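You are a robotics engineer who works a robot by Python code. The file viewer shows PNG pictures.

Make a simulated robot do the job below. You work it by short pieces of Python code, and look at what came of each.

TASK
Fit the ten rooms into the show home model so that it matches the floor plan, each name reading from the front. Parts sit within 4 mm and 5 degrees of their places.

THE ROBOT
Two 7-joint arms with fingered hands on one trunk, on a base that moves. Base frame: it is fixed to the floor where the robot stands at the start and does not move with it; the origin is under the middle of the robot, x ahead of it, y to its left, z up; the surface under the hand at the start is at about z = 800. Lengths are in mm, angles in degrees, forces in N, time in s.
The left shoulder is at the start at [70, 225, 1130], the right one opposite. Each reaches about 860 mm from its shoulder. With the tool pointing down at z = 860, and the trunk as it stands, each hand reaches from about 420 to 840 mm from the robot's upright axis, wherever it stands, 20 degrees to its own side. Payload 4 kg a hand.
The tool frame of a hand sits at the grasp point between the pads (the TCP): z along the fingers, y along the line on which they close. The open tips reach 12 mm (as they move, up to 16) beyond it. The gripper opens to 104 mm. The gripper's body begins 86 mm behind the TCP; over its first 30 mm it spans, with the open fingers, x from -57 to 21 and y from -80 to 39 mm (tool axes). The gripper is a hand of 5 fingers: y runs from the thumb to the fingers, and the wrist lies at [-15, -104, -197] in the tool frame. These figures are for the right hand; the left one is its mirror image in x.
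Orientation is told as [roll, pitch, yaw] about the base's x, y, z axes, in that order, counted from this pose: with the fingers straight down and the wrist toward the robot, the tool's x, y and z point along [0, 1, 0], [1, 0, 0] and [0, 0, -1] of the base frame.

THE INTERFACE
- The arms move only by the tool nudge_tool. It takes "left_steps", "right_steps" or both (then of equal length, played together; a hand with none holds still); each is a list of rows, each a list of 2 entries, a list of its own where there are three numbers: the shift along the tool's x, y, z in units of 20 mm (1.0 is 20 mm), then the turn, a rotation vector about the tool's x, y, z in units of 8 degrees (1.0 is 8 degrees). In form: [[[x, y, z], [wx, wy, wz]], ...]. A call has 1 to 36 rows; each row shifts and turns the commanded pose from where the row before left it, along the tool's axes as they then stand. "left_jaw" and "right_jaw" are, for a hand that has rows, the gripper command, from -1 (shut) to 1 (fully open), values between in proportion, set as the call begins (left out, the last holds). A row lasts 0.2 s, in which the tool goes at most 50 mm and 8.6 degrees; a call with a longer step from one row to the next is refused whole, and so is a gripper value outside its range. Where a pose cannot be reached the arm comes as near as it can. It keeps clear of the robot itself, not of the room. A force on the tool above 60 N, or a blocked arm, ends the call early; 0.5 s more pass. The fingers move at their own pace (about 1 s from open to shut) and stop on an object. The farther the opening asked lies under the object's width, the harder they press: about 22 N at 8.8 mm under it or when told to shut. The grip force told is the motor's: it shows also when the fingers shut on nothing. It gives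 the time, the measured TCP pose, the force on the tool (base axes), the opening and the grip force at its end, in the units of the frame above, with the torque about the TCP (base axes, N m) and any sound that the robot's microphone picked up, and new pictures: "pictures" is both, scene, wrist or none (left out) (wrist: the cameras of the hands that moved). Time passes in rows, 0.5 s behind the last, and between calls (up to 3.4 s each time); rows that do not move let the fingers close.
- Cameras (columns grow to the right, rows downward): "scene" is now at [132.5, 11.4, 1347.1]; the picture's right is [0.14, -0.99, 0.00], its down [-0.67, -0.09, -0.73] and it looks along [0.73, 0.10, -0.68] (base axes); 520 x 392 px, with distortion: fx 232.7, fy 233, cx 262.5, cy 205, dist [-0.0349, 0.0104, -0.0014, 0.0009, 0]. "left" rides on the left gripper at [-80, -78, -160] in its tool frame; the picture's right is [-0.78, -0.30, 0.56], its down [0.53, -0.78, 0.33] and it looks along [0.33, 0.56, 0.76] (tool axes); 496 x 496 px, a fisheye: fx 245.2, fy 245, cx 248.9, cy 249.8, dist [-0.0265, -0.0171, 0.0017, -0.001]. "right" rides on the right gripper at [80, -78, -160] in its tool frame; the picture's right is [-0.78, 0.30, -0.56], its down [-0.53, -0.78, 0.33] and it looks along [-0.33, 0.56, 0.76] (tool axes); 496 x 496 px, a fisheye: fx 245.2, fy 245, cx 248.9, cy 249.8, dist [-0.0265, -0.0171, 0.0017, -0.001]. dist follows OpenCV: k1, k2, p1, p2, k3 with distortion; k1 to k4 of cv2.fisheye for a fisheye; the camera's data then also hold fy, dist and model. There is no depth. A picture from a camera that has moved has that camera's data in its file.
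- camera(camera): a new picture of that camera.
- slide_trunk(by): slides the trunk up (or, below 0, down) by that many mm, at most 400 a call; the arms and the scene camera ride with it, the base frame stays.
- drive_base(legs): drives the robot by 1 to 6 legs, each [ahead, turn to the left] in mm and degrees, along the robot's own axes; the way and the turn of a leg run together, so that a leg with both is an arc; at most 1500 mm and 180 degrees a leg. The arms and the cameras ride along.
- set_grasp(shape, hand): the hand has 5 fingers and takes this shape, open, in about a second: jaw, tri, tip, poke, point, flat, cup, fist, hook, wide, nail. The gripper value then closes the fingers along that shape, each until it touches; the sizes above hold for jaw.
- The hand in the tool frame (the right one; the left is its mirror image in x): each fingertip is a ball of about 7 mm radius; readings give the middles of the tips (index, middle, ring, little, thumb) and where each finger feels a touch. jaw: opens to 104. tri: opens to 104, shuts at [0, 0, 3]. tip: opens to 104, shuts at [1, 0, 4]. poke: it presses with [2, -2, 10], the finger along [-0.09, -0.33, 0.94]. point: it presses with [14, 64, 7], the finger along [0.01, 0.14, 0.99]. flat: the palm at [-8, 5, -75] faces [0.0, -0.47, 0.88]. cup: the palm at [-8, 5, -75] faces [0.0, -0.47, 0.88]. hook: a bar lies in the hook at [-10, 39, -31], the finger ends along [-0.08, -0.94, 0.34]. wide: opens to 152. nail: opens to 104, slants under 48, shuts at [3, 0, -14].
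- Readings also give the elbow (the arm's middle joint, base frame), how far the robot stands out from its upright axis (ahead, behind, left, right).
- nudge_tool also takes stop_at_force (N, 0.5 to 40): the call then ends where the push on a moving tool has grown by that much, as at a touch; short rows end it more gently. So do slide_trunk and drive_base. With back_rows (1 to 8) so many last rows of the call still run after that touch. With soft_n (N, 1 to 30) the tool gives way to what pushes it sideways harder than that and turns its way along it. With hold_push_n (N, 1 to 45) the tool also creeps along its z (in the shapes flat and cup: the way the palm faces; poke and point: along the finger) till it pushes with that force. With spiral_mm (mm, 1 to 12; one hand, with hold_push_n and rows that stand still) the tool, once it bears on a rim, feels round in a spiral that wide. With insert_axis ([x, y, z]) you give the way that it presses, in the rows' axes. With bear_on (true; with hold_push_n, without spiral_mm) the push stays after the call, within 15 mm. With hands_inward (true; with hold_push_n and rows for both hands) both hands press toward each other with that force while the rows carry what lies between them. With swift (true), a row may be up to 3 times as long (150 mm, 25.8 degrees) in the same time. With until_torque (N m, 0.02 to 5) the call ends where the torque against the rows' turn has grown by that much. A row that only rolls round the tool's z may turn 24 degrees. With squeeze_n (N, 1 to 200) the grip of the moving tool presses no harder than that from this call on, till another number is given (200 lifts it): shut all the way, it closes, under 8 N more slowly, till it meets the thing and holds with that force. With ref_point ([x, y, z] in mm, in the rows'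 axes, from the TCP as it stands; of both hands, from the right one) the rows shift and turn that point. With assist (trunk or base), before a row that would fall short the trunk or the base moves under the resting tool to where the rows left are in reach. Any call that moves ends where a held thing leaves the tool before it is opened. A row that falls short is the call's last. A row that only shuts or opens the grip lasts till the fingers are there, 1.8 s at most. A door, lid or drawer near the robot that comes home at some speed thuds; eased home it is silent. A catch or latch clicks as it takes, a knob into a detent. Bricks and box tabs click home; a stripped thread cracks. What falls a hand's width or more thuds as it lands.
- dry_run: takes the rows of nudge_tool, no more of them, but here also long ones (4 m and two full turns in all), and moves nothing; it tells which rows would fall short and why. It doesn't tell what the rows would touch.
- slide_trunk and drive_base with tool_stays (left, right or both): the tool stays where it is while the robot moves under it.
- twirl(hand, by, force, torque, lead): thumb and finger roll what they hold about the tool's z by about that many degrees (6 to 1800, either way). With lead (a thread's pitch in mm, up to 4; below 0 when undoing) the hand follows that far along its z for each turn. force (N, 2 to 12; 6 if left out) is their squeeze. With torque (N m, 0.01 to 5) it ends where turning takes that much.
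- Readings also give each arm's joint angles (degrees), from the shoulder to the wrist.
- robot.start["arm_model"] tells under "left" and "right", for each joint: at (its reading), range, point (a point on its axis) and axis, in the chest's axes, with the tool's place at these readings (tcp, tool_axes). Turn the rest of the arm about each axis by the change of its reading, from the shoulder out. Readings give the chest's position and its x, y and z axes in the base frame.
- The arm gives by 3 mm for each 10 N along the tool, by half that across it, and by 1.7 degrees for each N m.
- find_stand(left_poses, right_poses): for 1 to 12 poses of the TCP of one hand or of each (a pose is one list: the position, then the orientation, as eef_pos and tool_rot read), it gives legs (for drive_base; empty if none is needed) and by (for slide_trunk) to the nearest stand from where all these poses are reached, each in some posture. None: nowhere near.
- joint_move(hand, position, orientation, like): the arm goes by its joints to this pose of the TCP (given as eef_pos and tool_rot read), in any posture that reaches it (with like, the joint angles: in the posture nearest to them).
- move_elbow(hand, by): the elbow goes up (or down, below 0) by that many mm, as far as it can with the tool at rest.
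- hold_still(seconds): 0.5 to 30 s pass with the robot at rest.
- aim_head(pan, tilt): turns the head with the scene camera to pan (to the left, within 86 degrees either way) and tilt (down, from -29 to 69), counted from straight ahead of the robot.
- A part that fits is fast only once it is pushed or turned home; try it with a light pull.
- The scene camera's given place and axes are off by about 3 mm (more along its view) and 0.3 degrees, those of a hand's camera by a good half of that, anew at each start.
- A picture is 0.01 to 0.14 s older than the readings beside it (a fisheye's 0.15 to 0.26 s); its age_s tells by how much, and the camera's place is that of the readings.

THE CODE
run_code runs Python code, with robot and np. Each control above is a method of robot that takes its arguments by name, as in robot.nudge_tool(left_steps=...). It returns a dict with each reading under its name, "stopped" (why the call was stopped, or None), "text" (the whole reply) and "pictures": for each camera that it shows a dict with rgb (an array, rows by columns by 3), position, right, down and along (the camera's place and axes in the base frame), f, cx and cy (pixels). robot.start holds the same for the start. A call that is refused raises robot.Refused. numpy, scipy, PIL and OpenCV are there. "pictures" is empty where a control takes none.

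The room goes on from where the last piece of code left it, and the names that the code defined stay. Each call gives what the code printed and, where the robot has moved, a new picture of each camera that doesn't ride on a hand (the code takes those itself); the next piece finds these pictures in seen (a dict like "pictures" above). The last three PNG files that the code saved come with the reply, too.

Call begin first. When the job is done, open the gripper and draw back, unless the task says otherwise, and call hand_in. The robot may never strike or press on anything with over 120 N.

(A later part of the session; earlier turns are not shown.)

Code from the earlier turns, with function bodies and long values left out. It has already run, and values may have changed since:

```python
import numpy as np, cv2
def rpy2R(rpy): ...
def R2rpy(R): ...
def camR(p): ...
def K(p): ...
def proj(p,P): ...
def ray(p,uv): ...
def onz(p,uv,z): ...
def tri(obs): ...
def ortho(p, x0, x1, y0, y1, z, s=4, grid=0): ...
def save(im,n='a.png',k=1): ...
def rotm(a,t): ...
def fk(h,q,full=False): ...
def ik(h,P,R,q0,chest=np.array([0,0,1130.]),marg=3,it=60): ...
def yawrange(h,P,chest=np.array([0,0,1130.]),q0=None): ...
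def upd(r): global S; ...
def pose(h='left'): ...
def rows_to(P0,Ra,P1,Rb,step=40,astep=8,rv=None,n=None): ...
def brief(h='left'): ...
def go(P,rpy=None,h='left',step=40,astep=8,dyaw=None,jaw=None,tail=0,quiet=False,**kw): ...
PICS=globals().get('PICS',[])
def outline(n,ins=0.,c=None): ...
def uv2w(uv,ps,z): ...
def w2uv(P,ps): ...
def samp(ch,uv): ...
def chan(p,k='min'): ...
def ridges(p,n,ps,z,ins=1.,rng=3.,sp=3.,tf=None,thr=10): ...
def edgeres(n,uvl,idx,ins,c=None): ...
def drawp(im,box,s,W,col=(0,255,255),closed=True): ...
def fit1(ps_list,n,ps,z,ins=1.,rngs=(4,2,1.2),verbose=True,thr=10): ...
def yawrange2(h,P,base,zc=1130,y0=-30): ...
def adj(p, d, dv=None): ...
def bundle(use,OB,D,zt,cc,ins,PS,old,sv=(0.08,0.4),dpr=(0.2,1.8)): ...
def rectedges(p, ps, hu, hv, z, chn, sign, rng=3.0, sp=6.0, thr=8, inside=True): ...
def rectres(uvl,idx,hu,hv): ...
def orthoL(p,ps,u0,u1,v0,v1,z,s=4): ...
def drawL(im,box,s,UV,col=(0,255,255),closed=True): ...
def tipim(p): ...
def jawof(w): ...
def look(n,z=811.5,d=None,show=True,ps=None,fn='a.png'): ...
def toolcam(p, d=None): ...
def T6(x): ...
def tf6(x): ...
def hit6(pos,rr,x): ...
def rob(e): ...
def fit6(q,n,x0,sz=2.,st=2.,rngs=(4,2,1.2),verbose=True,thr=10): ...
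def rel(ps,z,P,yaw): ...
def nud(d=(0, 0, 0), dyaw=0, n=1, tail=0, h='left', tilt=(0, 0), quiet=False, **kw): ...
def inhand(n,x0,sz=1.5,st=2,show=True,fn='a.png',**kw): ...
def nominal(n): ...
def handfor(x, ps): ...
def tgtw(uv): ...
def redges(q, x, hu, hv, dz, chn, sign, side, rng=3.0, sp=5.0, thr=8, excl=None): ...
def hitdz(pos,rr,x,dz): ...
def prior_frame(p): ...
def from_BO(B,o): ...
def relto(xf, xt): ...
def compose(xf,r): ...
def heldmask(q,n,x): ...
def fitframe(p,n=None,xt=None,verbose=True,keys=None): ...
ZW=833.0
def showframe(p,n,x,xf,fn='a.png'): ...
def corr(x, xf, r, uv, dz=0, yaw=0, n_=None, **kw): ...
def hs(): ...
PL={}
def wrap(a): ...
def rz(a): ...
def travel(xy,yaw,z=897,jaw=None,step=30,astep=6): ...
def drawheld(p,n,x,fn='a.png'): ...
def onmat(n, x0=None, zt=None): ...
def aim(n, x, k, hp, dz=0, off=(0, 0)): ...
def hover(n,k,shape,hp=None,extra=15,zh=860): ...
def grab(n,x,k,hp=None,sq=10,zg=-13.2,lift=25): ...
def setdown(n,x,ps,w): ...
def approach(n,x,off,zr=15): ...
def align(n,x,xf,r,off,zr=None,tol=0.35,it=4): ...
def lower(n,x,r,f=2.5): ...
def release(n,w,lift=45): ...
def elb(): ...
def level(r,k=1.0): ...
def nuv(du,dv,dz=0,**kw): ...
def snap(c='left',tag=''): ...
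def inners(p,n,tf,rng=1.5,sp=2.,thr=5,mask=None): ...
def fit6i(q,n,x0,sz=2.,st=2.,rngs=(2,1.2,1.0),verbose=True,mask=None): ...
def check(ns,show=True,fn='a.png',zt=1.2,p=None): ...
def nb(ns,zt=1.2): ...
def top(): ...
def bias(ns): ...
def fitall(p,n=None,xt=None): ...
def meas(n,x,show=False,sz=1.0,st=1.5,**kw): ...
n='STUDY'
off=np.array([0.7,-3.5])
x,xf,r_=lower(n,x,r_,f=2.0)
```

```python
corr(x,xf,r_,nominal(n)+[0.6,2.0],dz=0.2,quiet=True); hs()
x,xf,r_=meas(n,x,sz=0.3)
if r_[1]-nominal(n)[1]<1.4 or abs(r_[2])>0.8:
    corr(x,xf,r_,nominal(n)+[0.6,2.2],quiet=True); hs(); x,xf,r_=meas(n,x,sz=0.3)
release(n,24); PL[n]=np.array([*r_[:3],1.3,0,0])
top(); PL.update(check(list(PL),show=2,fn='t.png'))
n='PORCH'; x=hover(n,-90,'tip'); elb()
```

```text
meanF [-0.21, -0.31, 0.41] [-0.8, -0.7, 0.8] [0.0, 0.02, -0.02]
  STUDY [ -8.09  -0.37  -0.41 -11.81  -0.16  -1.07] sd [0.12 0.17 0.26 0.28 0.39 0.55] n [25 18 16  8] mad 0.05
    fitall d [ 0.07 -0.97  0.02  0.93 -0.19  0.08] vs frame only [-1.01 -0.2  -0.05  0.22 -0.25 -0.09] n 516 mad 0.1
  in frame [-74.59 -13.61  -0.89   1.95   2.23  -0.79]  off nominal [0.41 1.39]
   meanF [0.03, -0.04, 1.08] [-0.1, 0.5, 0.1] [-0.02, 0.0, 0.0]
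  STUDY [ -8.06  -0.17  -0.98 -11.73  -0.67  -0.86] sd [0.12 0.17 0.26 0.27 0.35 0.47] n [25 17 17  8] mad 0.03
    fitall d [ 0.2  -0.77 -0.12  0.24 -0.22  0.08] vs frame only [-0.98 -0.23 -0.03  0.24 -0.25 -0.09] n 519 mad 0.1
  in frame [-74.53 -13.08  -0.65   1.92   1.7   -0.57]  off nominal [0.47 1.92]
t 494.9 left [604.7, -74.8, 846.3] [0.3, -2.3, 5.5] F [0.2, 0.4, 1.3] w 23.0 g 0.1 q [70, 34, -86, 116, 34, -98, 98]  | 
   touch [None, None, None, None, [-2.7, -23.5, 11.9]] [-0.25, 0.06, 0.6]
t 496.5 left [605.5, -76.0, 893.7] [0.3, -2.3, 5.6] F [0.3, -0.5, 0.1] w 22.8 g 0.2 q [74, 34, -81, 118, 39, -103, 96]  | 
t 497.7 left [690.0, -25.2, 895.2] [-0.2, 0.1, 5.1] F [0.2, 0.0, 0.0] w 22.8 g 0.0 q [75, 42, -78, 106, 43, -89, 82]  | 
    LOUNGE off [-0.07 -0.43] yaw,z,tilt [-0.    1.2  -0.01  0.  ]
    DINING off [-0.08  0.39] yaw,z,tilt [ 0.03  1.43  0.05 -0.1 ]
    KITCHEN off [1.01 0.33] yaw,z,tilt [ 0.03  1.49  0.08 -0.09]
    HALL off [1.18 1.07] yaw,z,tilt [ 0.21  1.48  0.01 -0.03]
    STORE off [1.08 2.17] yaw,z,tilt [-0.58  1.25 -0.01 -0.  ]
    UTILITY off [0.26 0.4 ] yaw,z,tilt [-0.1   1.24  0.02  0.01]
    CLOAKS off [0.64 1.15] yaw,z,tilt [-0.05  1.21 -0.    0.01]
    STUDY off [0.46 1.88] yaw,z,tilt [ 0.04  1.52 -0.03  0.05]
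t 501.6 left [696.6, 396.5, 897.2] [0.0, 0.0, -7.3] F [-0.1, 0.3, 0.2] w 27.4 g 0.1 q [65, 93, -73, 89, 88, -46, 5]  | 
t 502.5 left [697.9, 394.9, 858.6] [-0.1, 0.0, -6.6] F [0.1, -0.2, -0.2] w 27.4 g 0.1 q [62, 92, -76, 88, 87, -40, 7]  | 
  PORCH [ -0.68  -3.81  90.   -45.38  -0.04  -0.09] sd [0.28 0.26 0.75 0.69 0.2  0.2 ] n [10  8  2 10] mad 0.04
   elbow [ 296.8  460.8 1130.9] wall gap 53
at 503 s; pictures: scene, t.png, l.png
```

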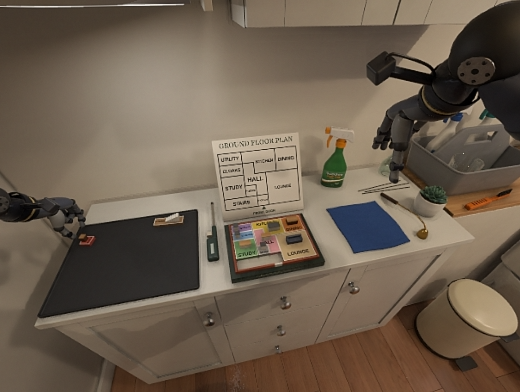

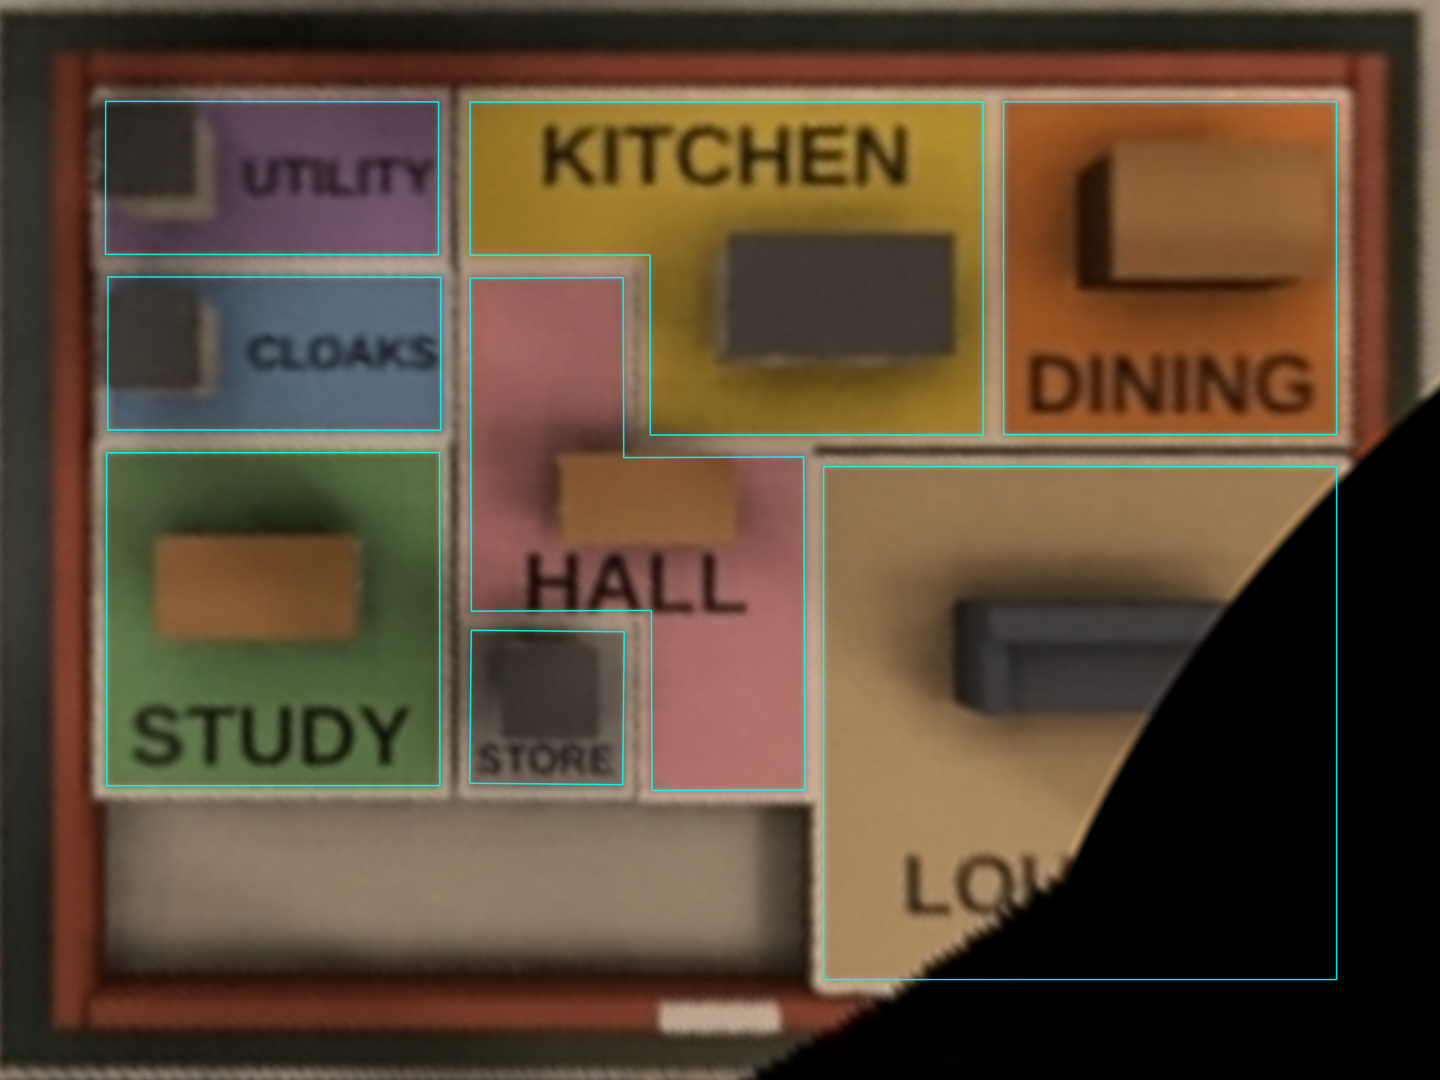

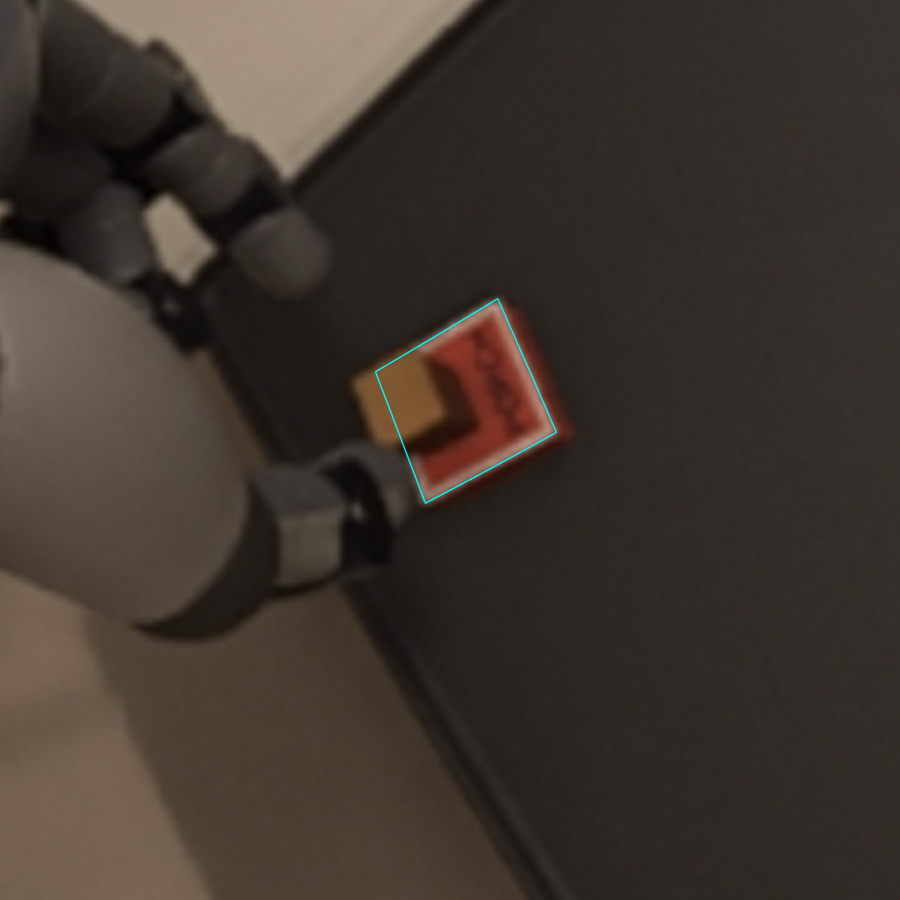

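```python
x=grab(n,x,-90,sq=8); save(drawheld(PICS[-1],n,x,None),'l.png')
off=np.array([-3.0,0.75]); xy,yaw=handfor(x,tgtw(nominal(n)+off)); travel(xy,yaw,z=900)
go([*xy,ZW+19-x[3]],[0,0,yaw],step=10,tail=1)
x,xf,r_=meas(n,x,sz=0.3)
def align(n,x,xf,r,off,zr=None,tol=(0.4,0.4),ty=0.6,it=4,sz=0.3):
    for i in range(it):
        e=r[:2]-nominal(n)-off
        if (i or zr is None) and (np.abs(e)<tol).all() and abs(r[2])<ty: break
        corr(x,xf,r,nominal(n)+off,dz=0 if (zr is None or i) else zr-r[3],yaw=r[2] if abs(r[2])<ty else 0,quiet=True)
        x,xf,r=meas(n,x,sz=sz)
    showframe(PICS[-1],n,x,xf)
    return x,xf,r
x,xf,r_=align(n,x,xf,r_,off,13.5,tol=(1,0.35),ty=1.0)
```

```text
t 505.5 left [698.4, 395.1, 831.1] [-0.1, 0.0, -6.6] F [0.0, 0.3, 0.3] w 27.4 g 0.1 q [59, 91, -78, 87, 87, -35, 7]  | 
  PORCH [ -1.11  -5.73  89.72 -16.37  -0.03  -0.06] sd [0.33 0.28 0.9  0.69 0.2  0.2 ] n [10  8  1  8] mad 0.04
t 508.1 left [696.9, 395.0, 826.9] [-0.1, 0.0, -6.6] F [0.9, -0.7, 0.1] w 27.4 g 0.2 q [59, 90, -78, 87, 86, -34, 8]  | 
t 510.3 left [696.8, 395.0, 826.7] [-0.1, 0.0, -6.6] F [-0.4, -0.5, -0.6] w 10.4 g 8.0 q [59, 90, -78, 87, 86, -34, 8]  | 
   touch [[-0.3, 5.6, 4.6], None, None, None, [-0.1, -9.0, 2.3]] [0.15, -0.07, 0.06]
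  PORCH [ -1.13  -3.58  88.25 -13.04  -0.03  -0.52] sd [0.35 0.29 1.14 0.67 0.99 0.83] n [10  5  0  5] mad 0.03
t 512.1 left [699.1, 393.9, 852.7] [0.0, 0.0, -6.6] F [-0.1, -0.6, 0.0] w 10.4 g 8.1 q [60, 92, -75, 88, 87, -38, 8]  | 
   touch [[-1.0, 5.0, 3.7], None, None, None, [0.2, -9.0, 3.3]] None
  PORCH [ -1.11  -3.58  88.02 -13.02   0.09  -1.1 ] sd [0.3  0.31 1.16 0.49 2.32 1.2 ] n [10  5  0  5] mad 0.02
t 518.2 left [560.0, -149.6, 898.8] [0.0, 0.2, -82.9] F [0.2, 0.5, 0.7] w 9.3 g 8.1 q [76, 38, -78, 108, 80, -59, 0]  | 
t 519.4 left [561.5, -149.8, 863.7] [0.0, 0.2, -82.8] F [0.4, -0.2, 0.3] w 9.3 g 8.5 q [72, 38, -80, 107, 77, -56, -1]  | 
  PORCH [ -0.81  -4.15  87.62 -13.04   0.12  -0.58] sd [0.24 0.22 1.2  0.3  1.47 1.12] n [10  4  0  6] mad 0.03
    fitall d [ 0.61 -0.72 -0.05 -0.61 -0.05  0.02] vs frame only [-0.16  0.12  0.03 -1.17 -0.08 -0.12] n 389 mad 0.17
  in frame [ -4.25 -59.73  -0.44  18.82   0.03  -0.5 ]  off nominal [-4.25  0.27]
  PORCH [ -0.87  -4.15  87.82 -13.05   0.13   0.01] sd [0.23 0.22 1.18 0.3  1.46 1.05] n [10  4  0  6] mad 0.03
    fitall d [ 0.68 -0.07  0.03 -0.67  0.06  0.14] vs frame only [-0.21  0.04  0.06 -1.22 -0.11 -0.13] n 390 mad 0.17
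  in frame [ -1.95 -59.01  -0.27  13.94   0.01   0.08]  off nominal [-1.95  0.99]
  PORCH [ -0.86  -4.14  87.85 -13.05   0.11   0.19] sd [0.23 0.22 1.18 0.3  1.46 1.05] n [10  4  0  6] mad 0.03
    fitall d [ 0.99 -0.13  0.01 -1.62  0.04  0.04] vs frame only [-0.19  0.05  0.05 -1.2  -0.07 -0.1 ] n 391 mad 0.16
  in frame [ -3.25 -59.46  -0.23  13.67   0.01   0.2 ]  off nominal [-3.25  0.54]
at 522 s; pictures: scene, l.png, a.png
```

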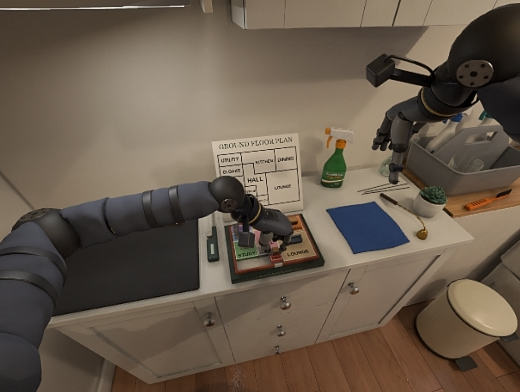

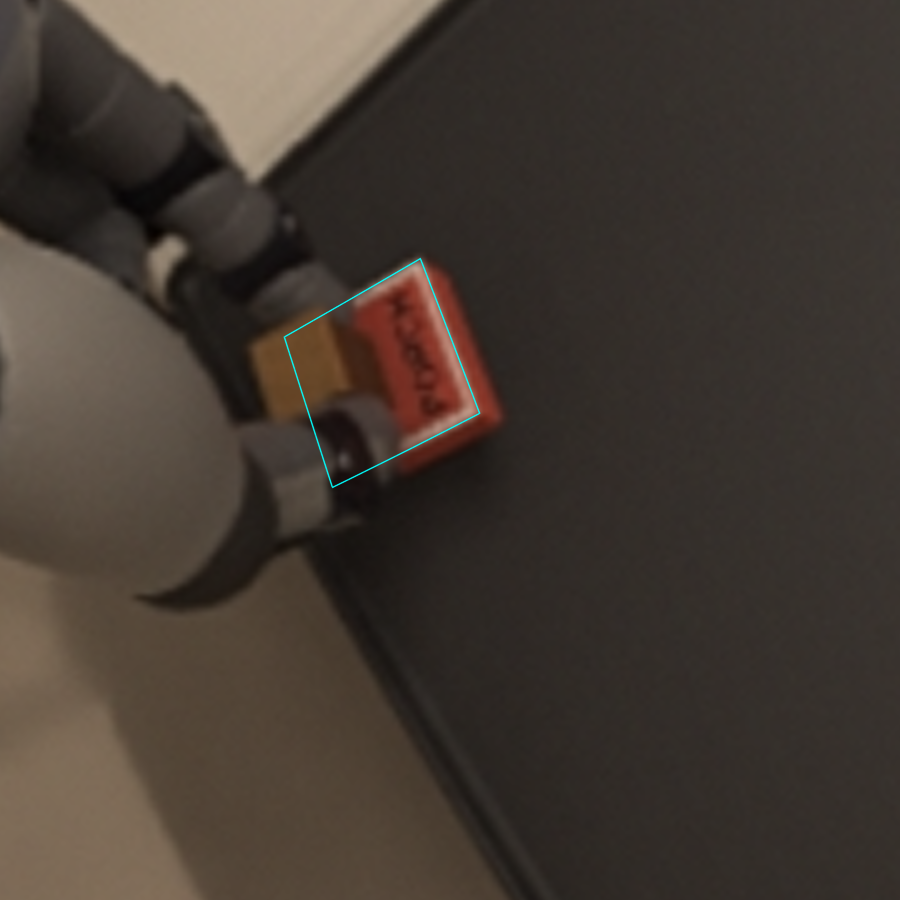

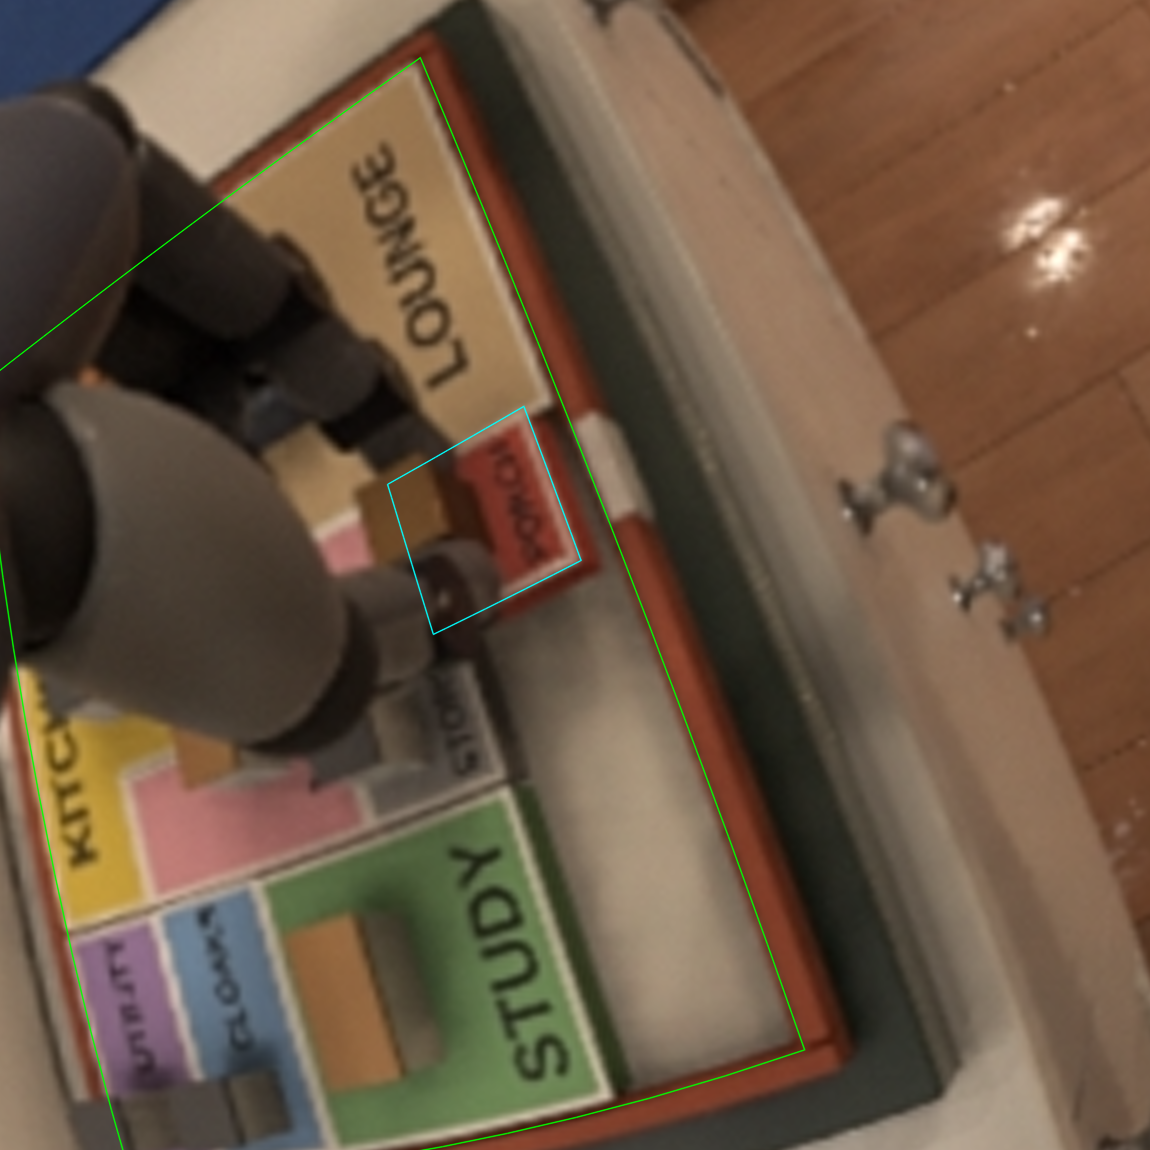

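```python
x,xf,r_=lower(n,x,r_,f=2.0)
```

```text
t 526.3 left [561.9, -152.1, 847.0] [-0.1, 0.1, -82.9] F [0.5, -1.5, 2.2] w 9.4 g 8.2 q [70, 38, -80, 106, 75, -55, -2] STOP:stopped in row 16 (left hand): the force on the tool changed by as much as was asked; the commanded pose now lies on the row's line, as far along as the tool got | 
   touch [[-0.4, 6.3, 3.8], None, None, None, [-1.1, -8.4, 2.6]] None
  PORCH [ -0.76  -3.79  89.86 -12.98   0.06  -0.75] sd [0.29 0.26 1.13 0.49 1.45 1.01] n [10  5  0  6] mad 0.02
    fitall d [ 0.76 -0.32 -0.05 -0.49  0.12  0.19] vs frame only [-0.17  0.09  0.01 -1.12 -0.   -0.07] n 367 mad 0.16
  in frame [ -3.47 -59.11   1.8    1.04   0.    -0.71]  off nominal [-3.47  0.89]
at 527 s; pictures: scene, a.png
```

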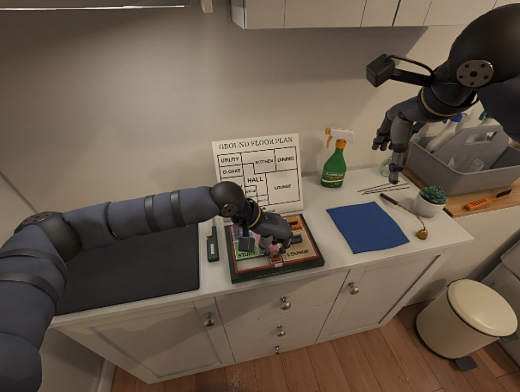

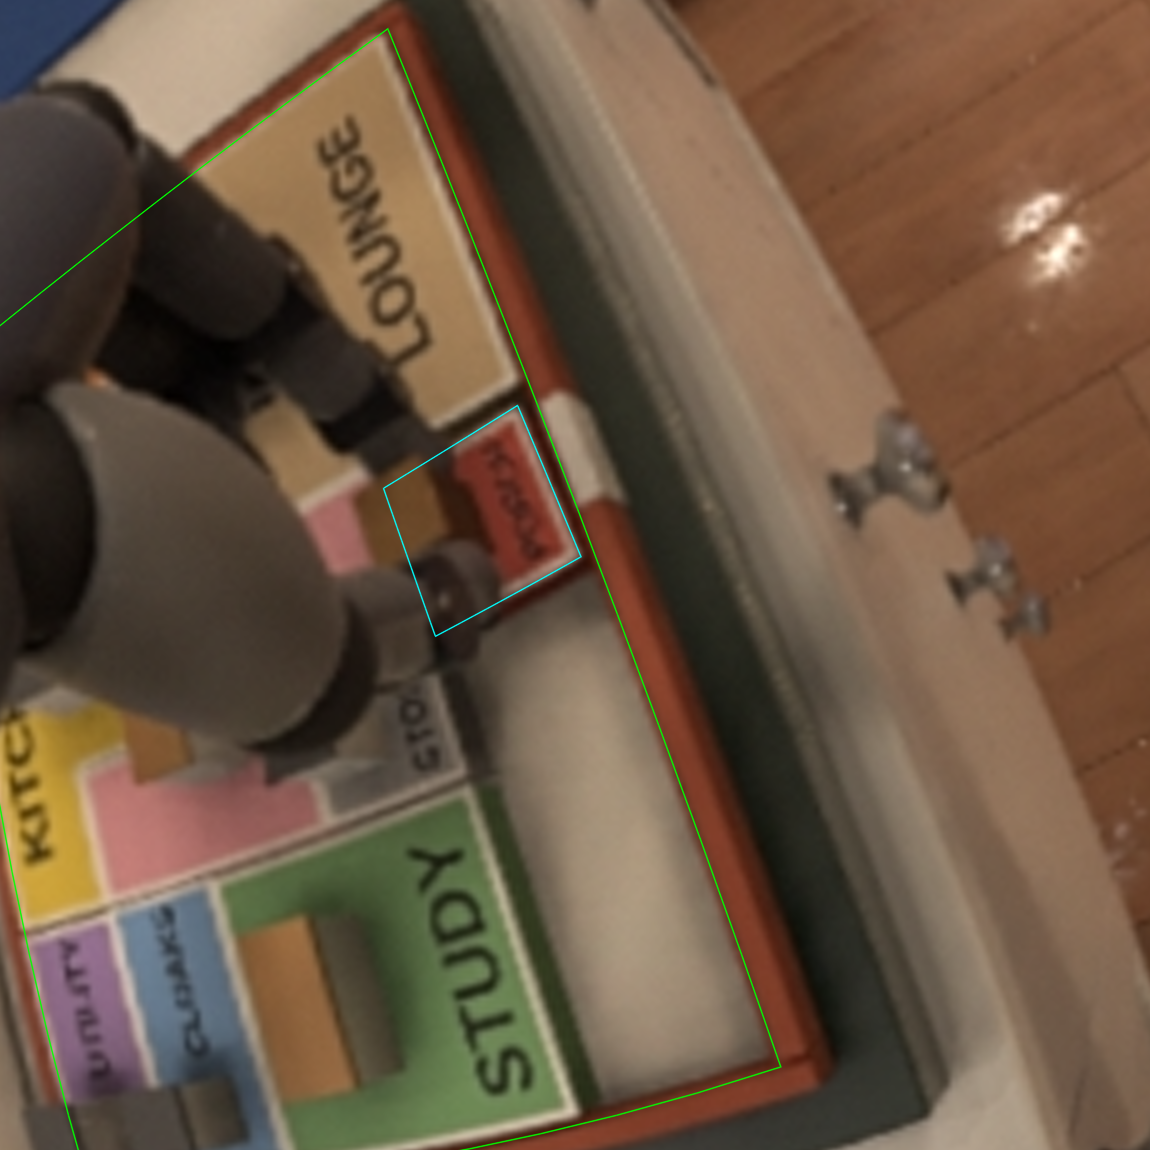

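```python
corr(x,xf,r_,nominal(n)+[1.5,0.5],dz=0.3,yaw=0.5,quiet=True); hs()
x,xf,r_=meas(n,x,sz=0.3)
nuv(0.6,0,quiet=True); hs(); x,xf,r_=meas(n,x,sz=0.3)
release(n,22); PL[n]=np.array([*(nominal(n)+[1.1,0.5]),0,1.3,0,0])
def top(): go([675,-45,900],[0,0,5],tail=1)
top(); PL.update(check(list(PL),show=2,fn='t.png'))
n='STAIRS'; hp=(12,0); x=hover(n,0,'tip',hp,zh=865); elb()
```

```text
meanF [0.02, 0.58, 0.56] [-0.4, 0.6, 0.4] [-0.04, 0.01, 0.0]
  PORCH [ -0.65  -3.71  88.59 -12.93  -0.13  -2.11] sd [0.27 0.22 1.21 0.3  1.48 1.15] n [10  5  0  6] mad 0.05
    fitall d [ 0.84 -0.99 -0.02 -0.4   0.01  0.03] vs frame only [-0.23  0.01  0.02 -1.04 -0.05 -0.12] n 368 mad 0.18
  in frame [  1.64 -59.49  -0.83   1.14  -0.16  -2.09]  off nominal [1.64 0.51]
   meanF [-0.01, 1.63, 0.83] [0.7, 1.0, 0.7] [-0.01, 0.01, 0.02]
  PORCH [ -1.01  -3.73  88.11 -12.9   -0.29  -2.87] sd [0.23 0.22 1.16 0.3  1.47 1.07] n [10  5  0  6] mad 0.03
    fitall d [ 0.74 -0.94 -0.   -0.49  0.04  0.05] vs frame only [-0.34  0.03  0.07 -1.42 -0.2  -0.18] n 373 mad 0.17
  in frame [  1.68 -59.53  -1.35   1.37  -0.37  -2.87]  off nominal [1.68 0.47]
t 533.4 left [561.8, -157.0, 846.5] [0.0, 0.1, -84.1] F [0.1, 0.0, -1.9] w 22.4 g 0.3 q [70, 37, -80, 105, 76, -55, -3]  | 
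t 535.0 left [562.4, -157.8, 891.5] [0.0, 0.1, -84.1] F [0.5, -0.8, -1.1] w 22.4 g 0.1 q [74, 37, -78, 106, 80, -59, -2]  | 
t 537.7 left [675.6, -44.6, 900.6] [-0.2, 0.0, 4.9] F [-0.4, -0.8, 0.4] w 22.4 g 0.1 q [74, 39, -76, 108, 42, -93, 83]  | 
    LOUNGE off [-0.06 -0.63] yaw,z,tilt [-0.02  1.42  0.04 -0.09]
    DINING off [0.01 0.26] yaw,z,tilt [-0.01  1.42  0.05 -0.1 ]
    KITCHEN off [1.11 0.24] yaw,z,tilt [ 0.06  1.41  0.07 -0.06]
    HALL off [1.24 0.9 ] yaw,z,tilt [ 0.11  1.44  0.02 -0.01]
    STORE off [1.11 2.05] yaw,z,tilt [-0.37  1.25 -0.    0.  ]
    UTILITY off [0.26 0.32] yaw,z,tilt [-0.02  1.19  0.01 -0.01]
    CLOAKS off [0.75 1.1 ] yaw,z,tilt [-0.07  1.16 -0.01 -0.01]
    STUDY off [0.5  1.86] yaw,z,tilt [0.06 1.44 0.   0.03]
    PORCH off [1.06 0.41] yaw,z,tilt [-0.01  1.26 -0.01 -0.01]
t 540.2 left [746.6, 149.2, 895.2] [-0.4, 0.3, 0.8] F [-0.1, 0.1, -1.0] w 31.6 g 0.1 q [72, 65, -73, 100, 54, -69, 55]  | 
t 541.2 left [750.6, 149.5, 863.9] [0.0, -0.2, 0.3] F [0.8, 0.4, 0.2] w 31.6 g 0.1 q [69, 64, -74, 99, 50, -65, 56]  | 
  STAIRS [ -0.88  11.81   0.14 -49.83  -0.23   0.05] sd [0.28 0.22 0.19 0.71 0.2  0.2 ] n [22 10 22] mad 0.05
   elbow [ 425.2  381.8 1074.3] wall gap 143
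at 542 s; pictures: scene, t.png, l.png
```

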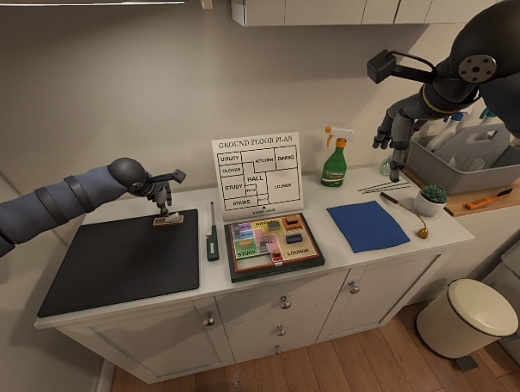

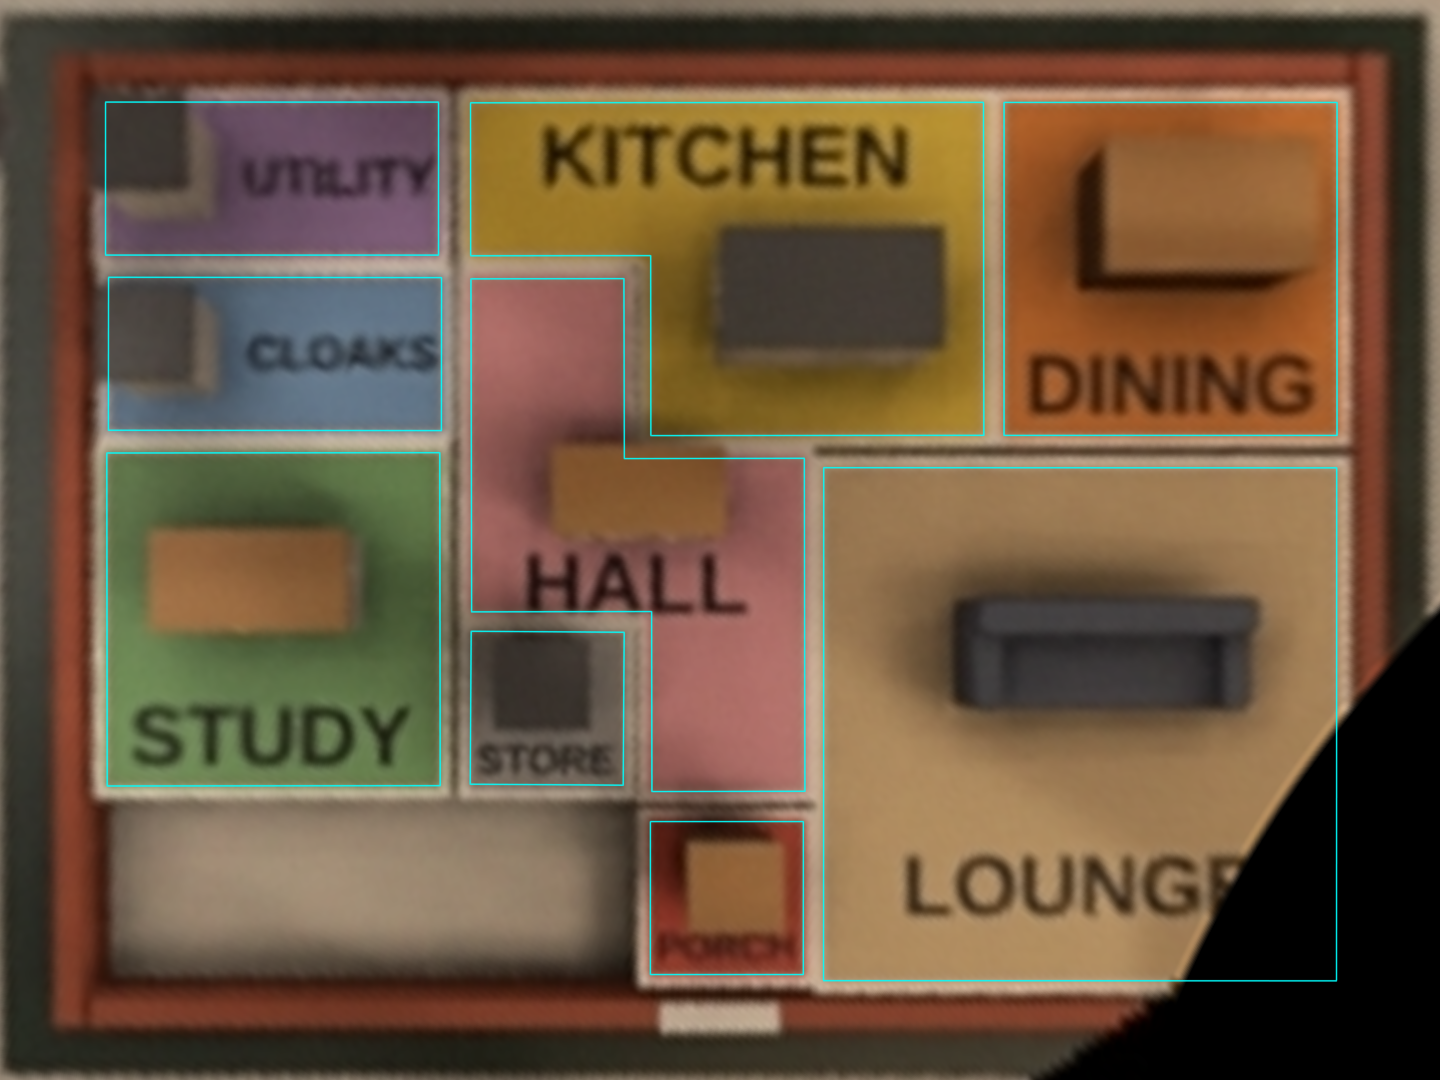

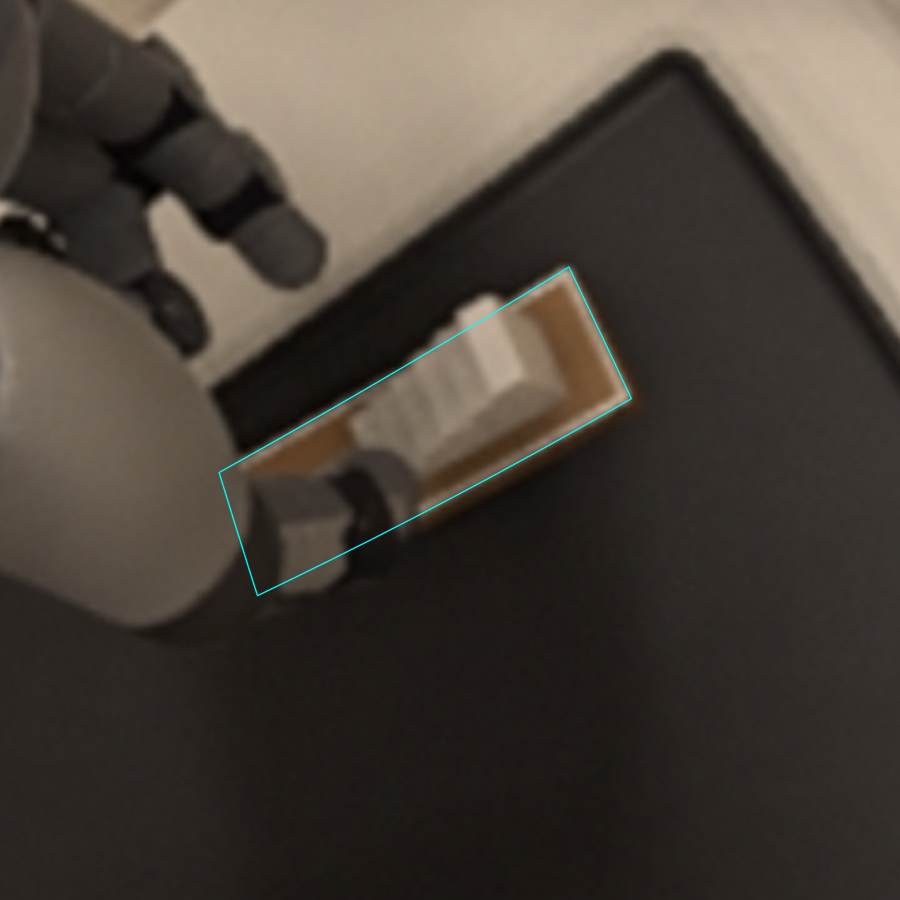

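```python
hp=(14,0); x=grab(n,x,0,hp,sq=10,lift=30)
```

```text
t 544.6 left [749.4, 146.1, 832.0] [-0.1, -0.4, 0.3] F [1.0, 1.0, 0.5] w 31.6 g 0.1 q [66, 63, -75, 97, 47, -62, 59]  | 
  STAIRS [ -0.39  14.16   0.11 -16.84  -0.24   0.01] sd [0.36 0.25 0.3  0.71 0.2  0.2 ] n [14 10 10] mad 0.07
t 547.0 left [749.5, 146.3, 827.8] [0.0, -0.3, 0.4] F [0.1, -0.2, 0.2] w 31.6 g 0.1 q [65, 63, -75, 97, 47, -61, 59]  | 
t 549.3 left [749.5, 146.4, 827.9] [0.0, -0.3, 0.4] F [-0.1, 0.6, -0.6] w 10.4 g 10.2 q [65, 63, -75, 97, 47, -61, 59]  | 
   touch [[-1.6, 6.0, 3.8], None, None, None, [0.0, -10.8, 3.3]] [-0.09, -0.06, 0.02]
  STAIRS [ -1.41  13.    -2.83 -13.18  -0.18   0.01] sd [0.33 0.3  0.48 0.66 0.72 0.89] n [12 10 10] mad 0.02
t 551.1 left [747.1, 146.5, 858.2] [-0.1, -0.3, 0.5] F [-1.1, 0.3, -0.3] w 9.2 g 9.4 q [68, 64, -74, 99, 49, -65, 57]  | 
   touch [[-1.5, 5.3, 3.8], None, None, None, [-0.7, -10.8, 2.9]] None
  STAIRS [ -2.16  12.37  -0.38 -13.17  -0.32  -1.04] sd [0.27 0.42 0.81 0.5  0.91 1.6 ] n [12 10 10] mad 0.03
at 552 s; pictures: scene, a.png
```

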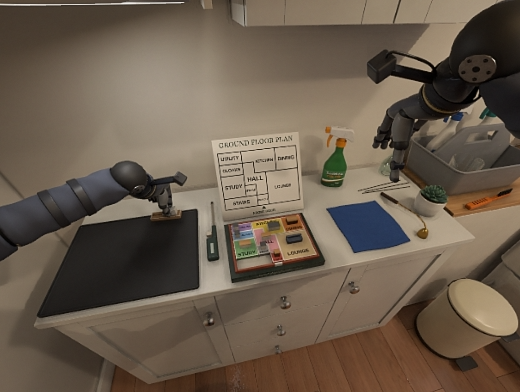

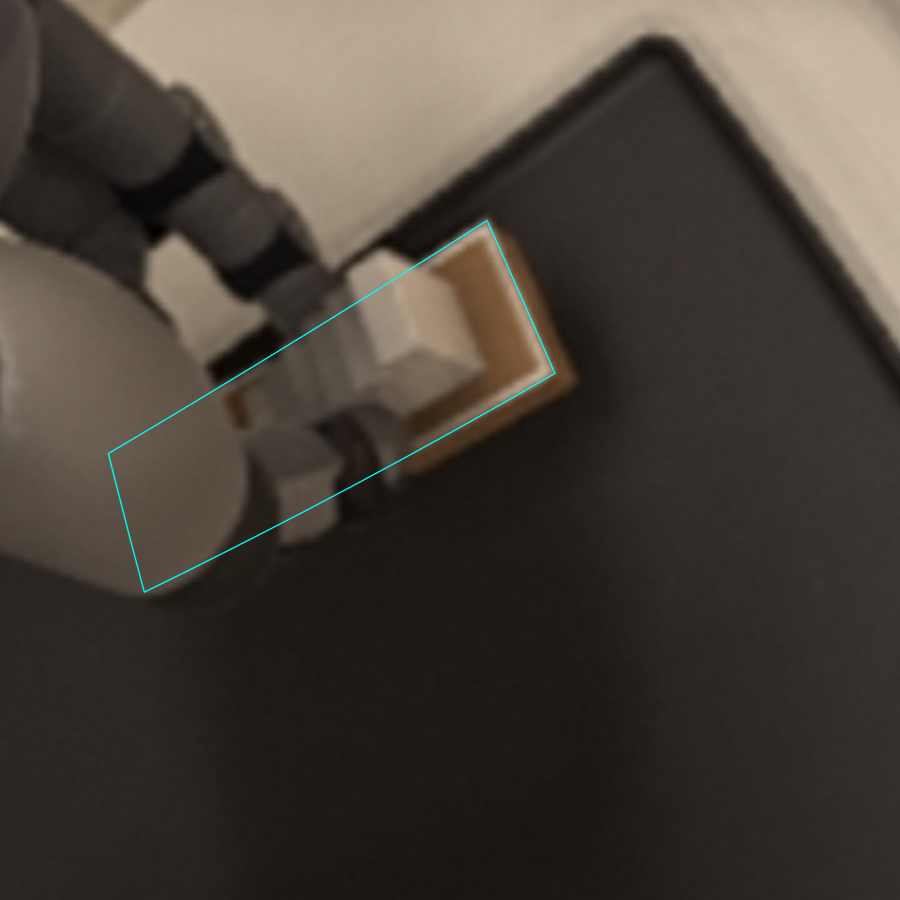

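```python
off=np.array([0.8,1.1]); xy,yaw=handfor(x,tgtw(nominal(n)+off)); travel(xy,yaw,z=903)
go([*xy,ZW+20-x[3]],[0,0,yaw],step=10,tail=1)
x,xf,r_=meas(n,x,sz=0.3,st=0.8)
x,xf,r_=align(n,x,xf,r_,off,14,tol=(0.4,0.4),ty=0.5,it=5)
```

```text
t 555.3 left [557.4, -106.6, 902.2] [0.2, 0.0, 5.4] F [0.2, 0.7, 0.1] w 9.2 g 10.2 q [81, 28, -86, 121, 48, -107, 106]  | 
t 556.4 left [555.8, -106.4, 866.7] [0.0, 0.2, 5.9] F [0.7, 0.7, 0.2] w 9.2 g 10.2 q [81, 28, -93, 120, 45, -102, 110]  | 
  STAIRS [ -2.37  12.14   0.27 -13.18  -0.46  -1.15] sd [0.19 0.24 0.44 0.3  0.6  0.74] n [12 10 12] mad 0.03
    fitall d [-0.3  -0.66 -0.08 -0.39 -0.43  0.19] vs frame only [-0.31 -0.74  0.01 -0.54 -0.39  0.02] n 526 mad 0.14
  in frame [-60.05 -60.07   0.9   19.99  -0.21  -1.39]  off nominal [-0.05 -0.07]
  STAIRS [ -2.37  12.06   0.14 -13.18  -0.51  -1.5 ] sd [0.19 0.33 0.63 0.3  0.78 1.2 ] n [12 10 12] mad 0.03
    fitall d [-0.53 -1.48 -0.02  0.26 -0.36  0.19] vs frame only [-0.25 -0.76 -0.03 -0.59 -0.45  0.01] n 509 mad 0.14
  in frame [-59.41 -58.77  -0.06  13.95  -0.39  -1.66]  off nominal [0.59 1.23]
at 558 s; pictures: scene, a.png
```

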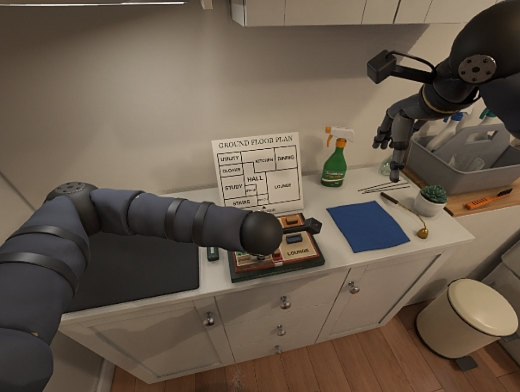

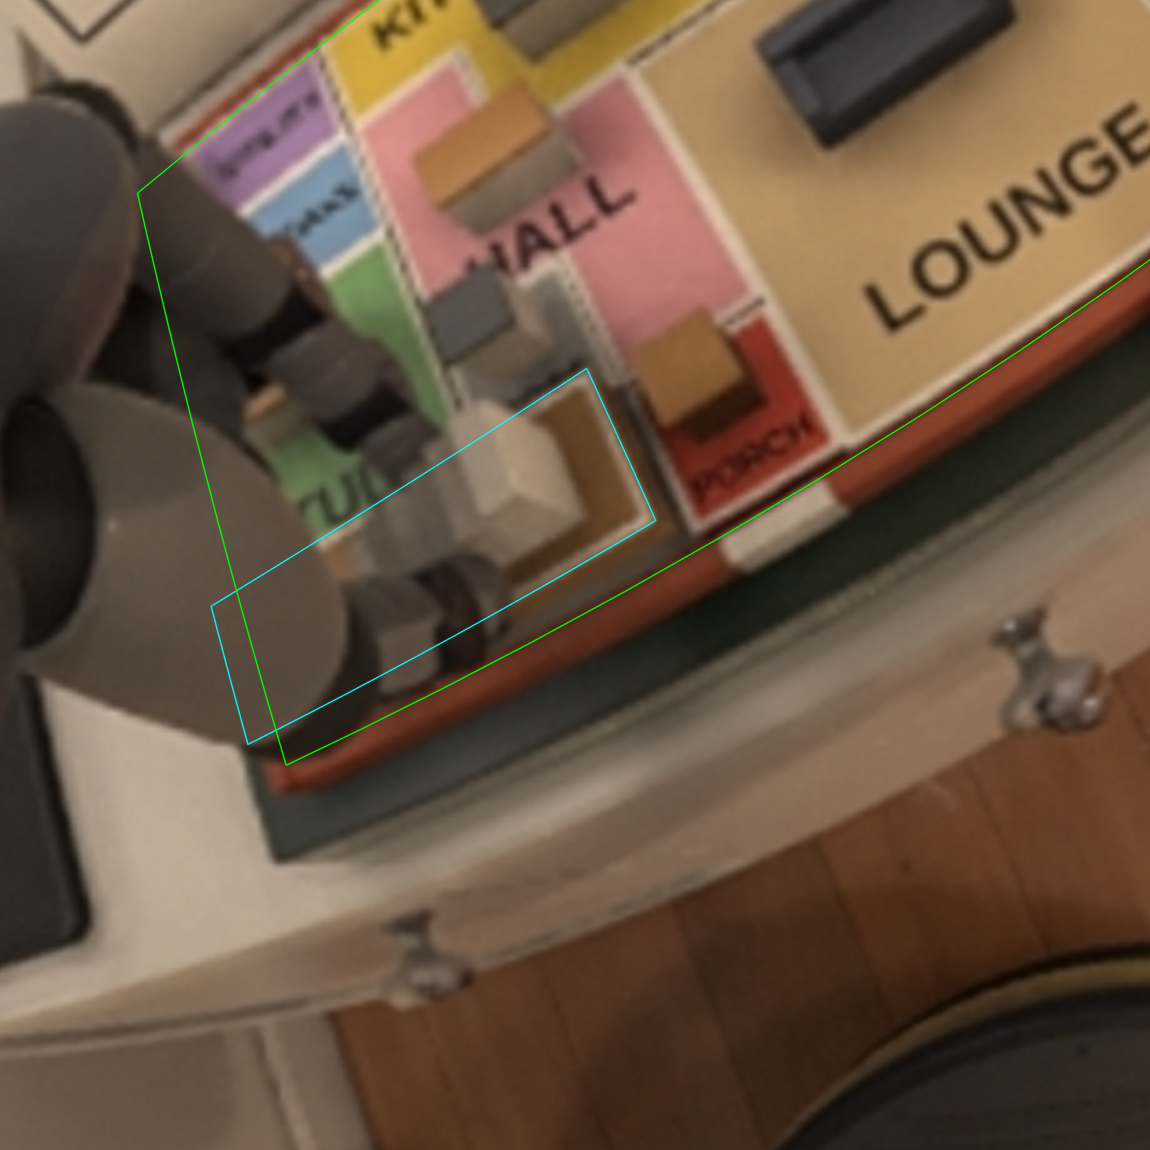

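```python
nud((0,0,-6),n=6,stop_at_force=2.0); x,xf,r_=meas(n,x,sz=0.3,st=3,show=True)
```

```text
t 559.6 left [557.4, -107.4, 855.5] [0.0, 0.2, 5.1] F [-0.7, -0.3, 0.0] w 9.2 g 9.5 q [80, 28, -94, 119, 44, -100, 110]  | 
   touch [[-0.5, 6.0, 3.7], None, None, None, [-1.0, -10.8, 2.5]] None
  STAIRS [ -2.34  11.92  -0.07 -13.17  -0.18  -2.06] sd [0.2  0.44 0.83 0.3  0.9  1.66] n [12 10 12] mad 0.03
    fitall d [ 0.61  0.57  0.06  0.47 -0.38  0.26] vs frame only [-0.2  -0.9  -0.03 -0.82 -0.54  0.06] n 502 mad 0.14
  in frame [-59.03 -58.59  -0.28   8.21  -0.03  -2.23]  off nominal [0.97 1.41]
at 560 s; pictures: scene, a.png
```

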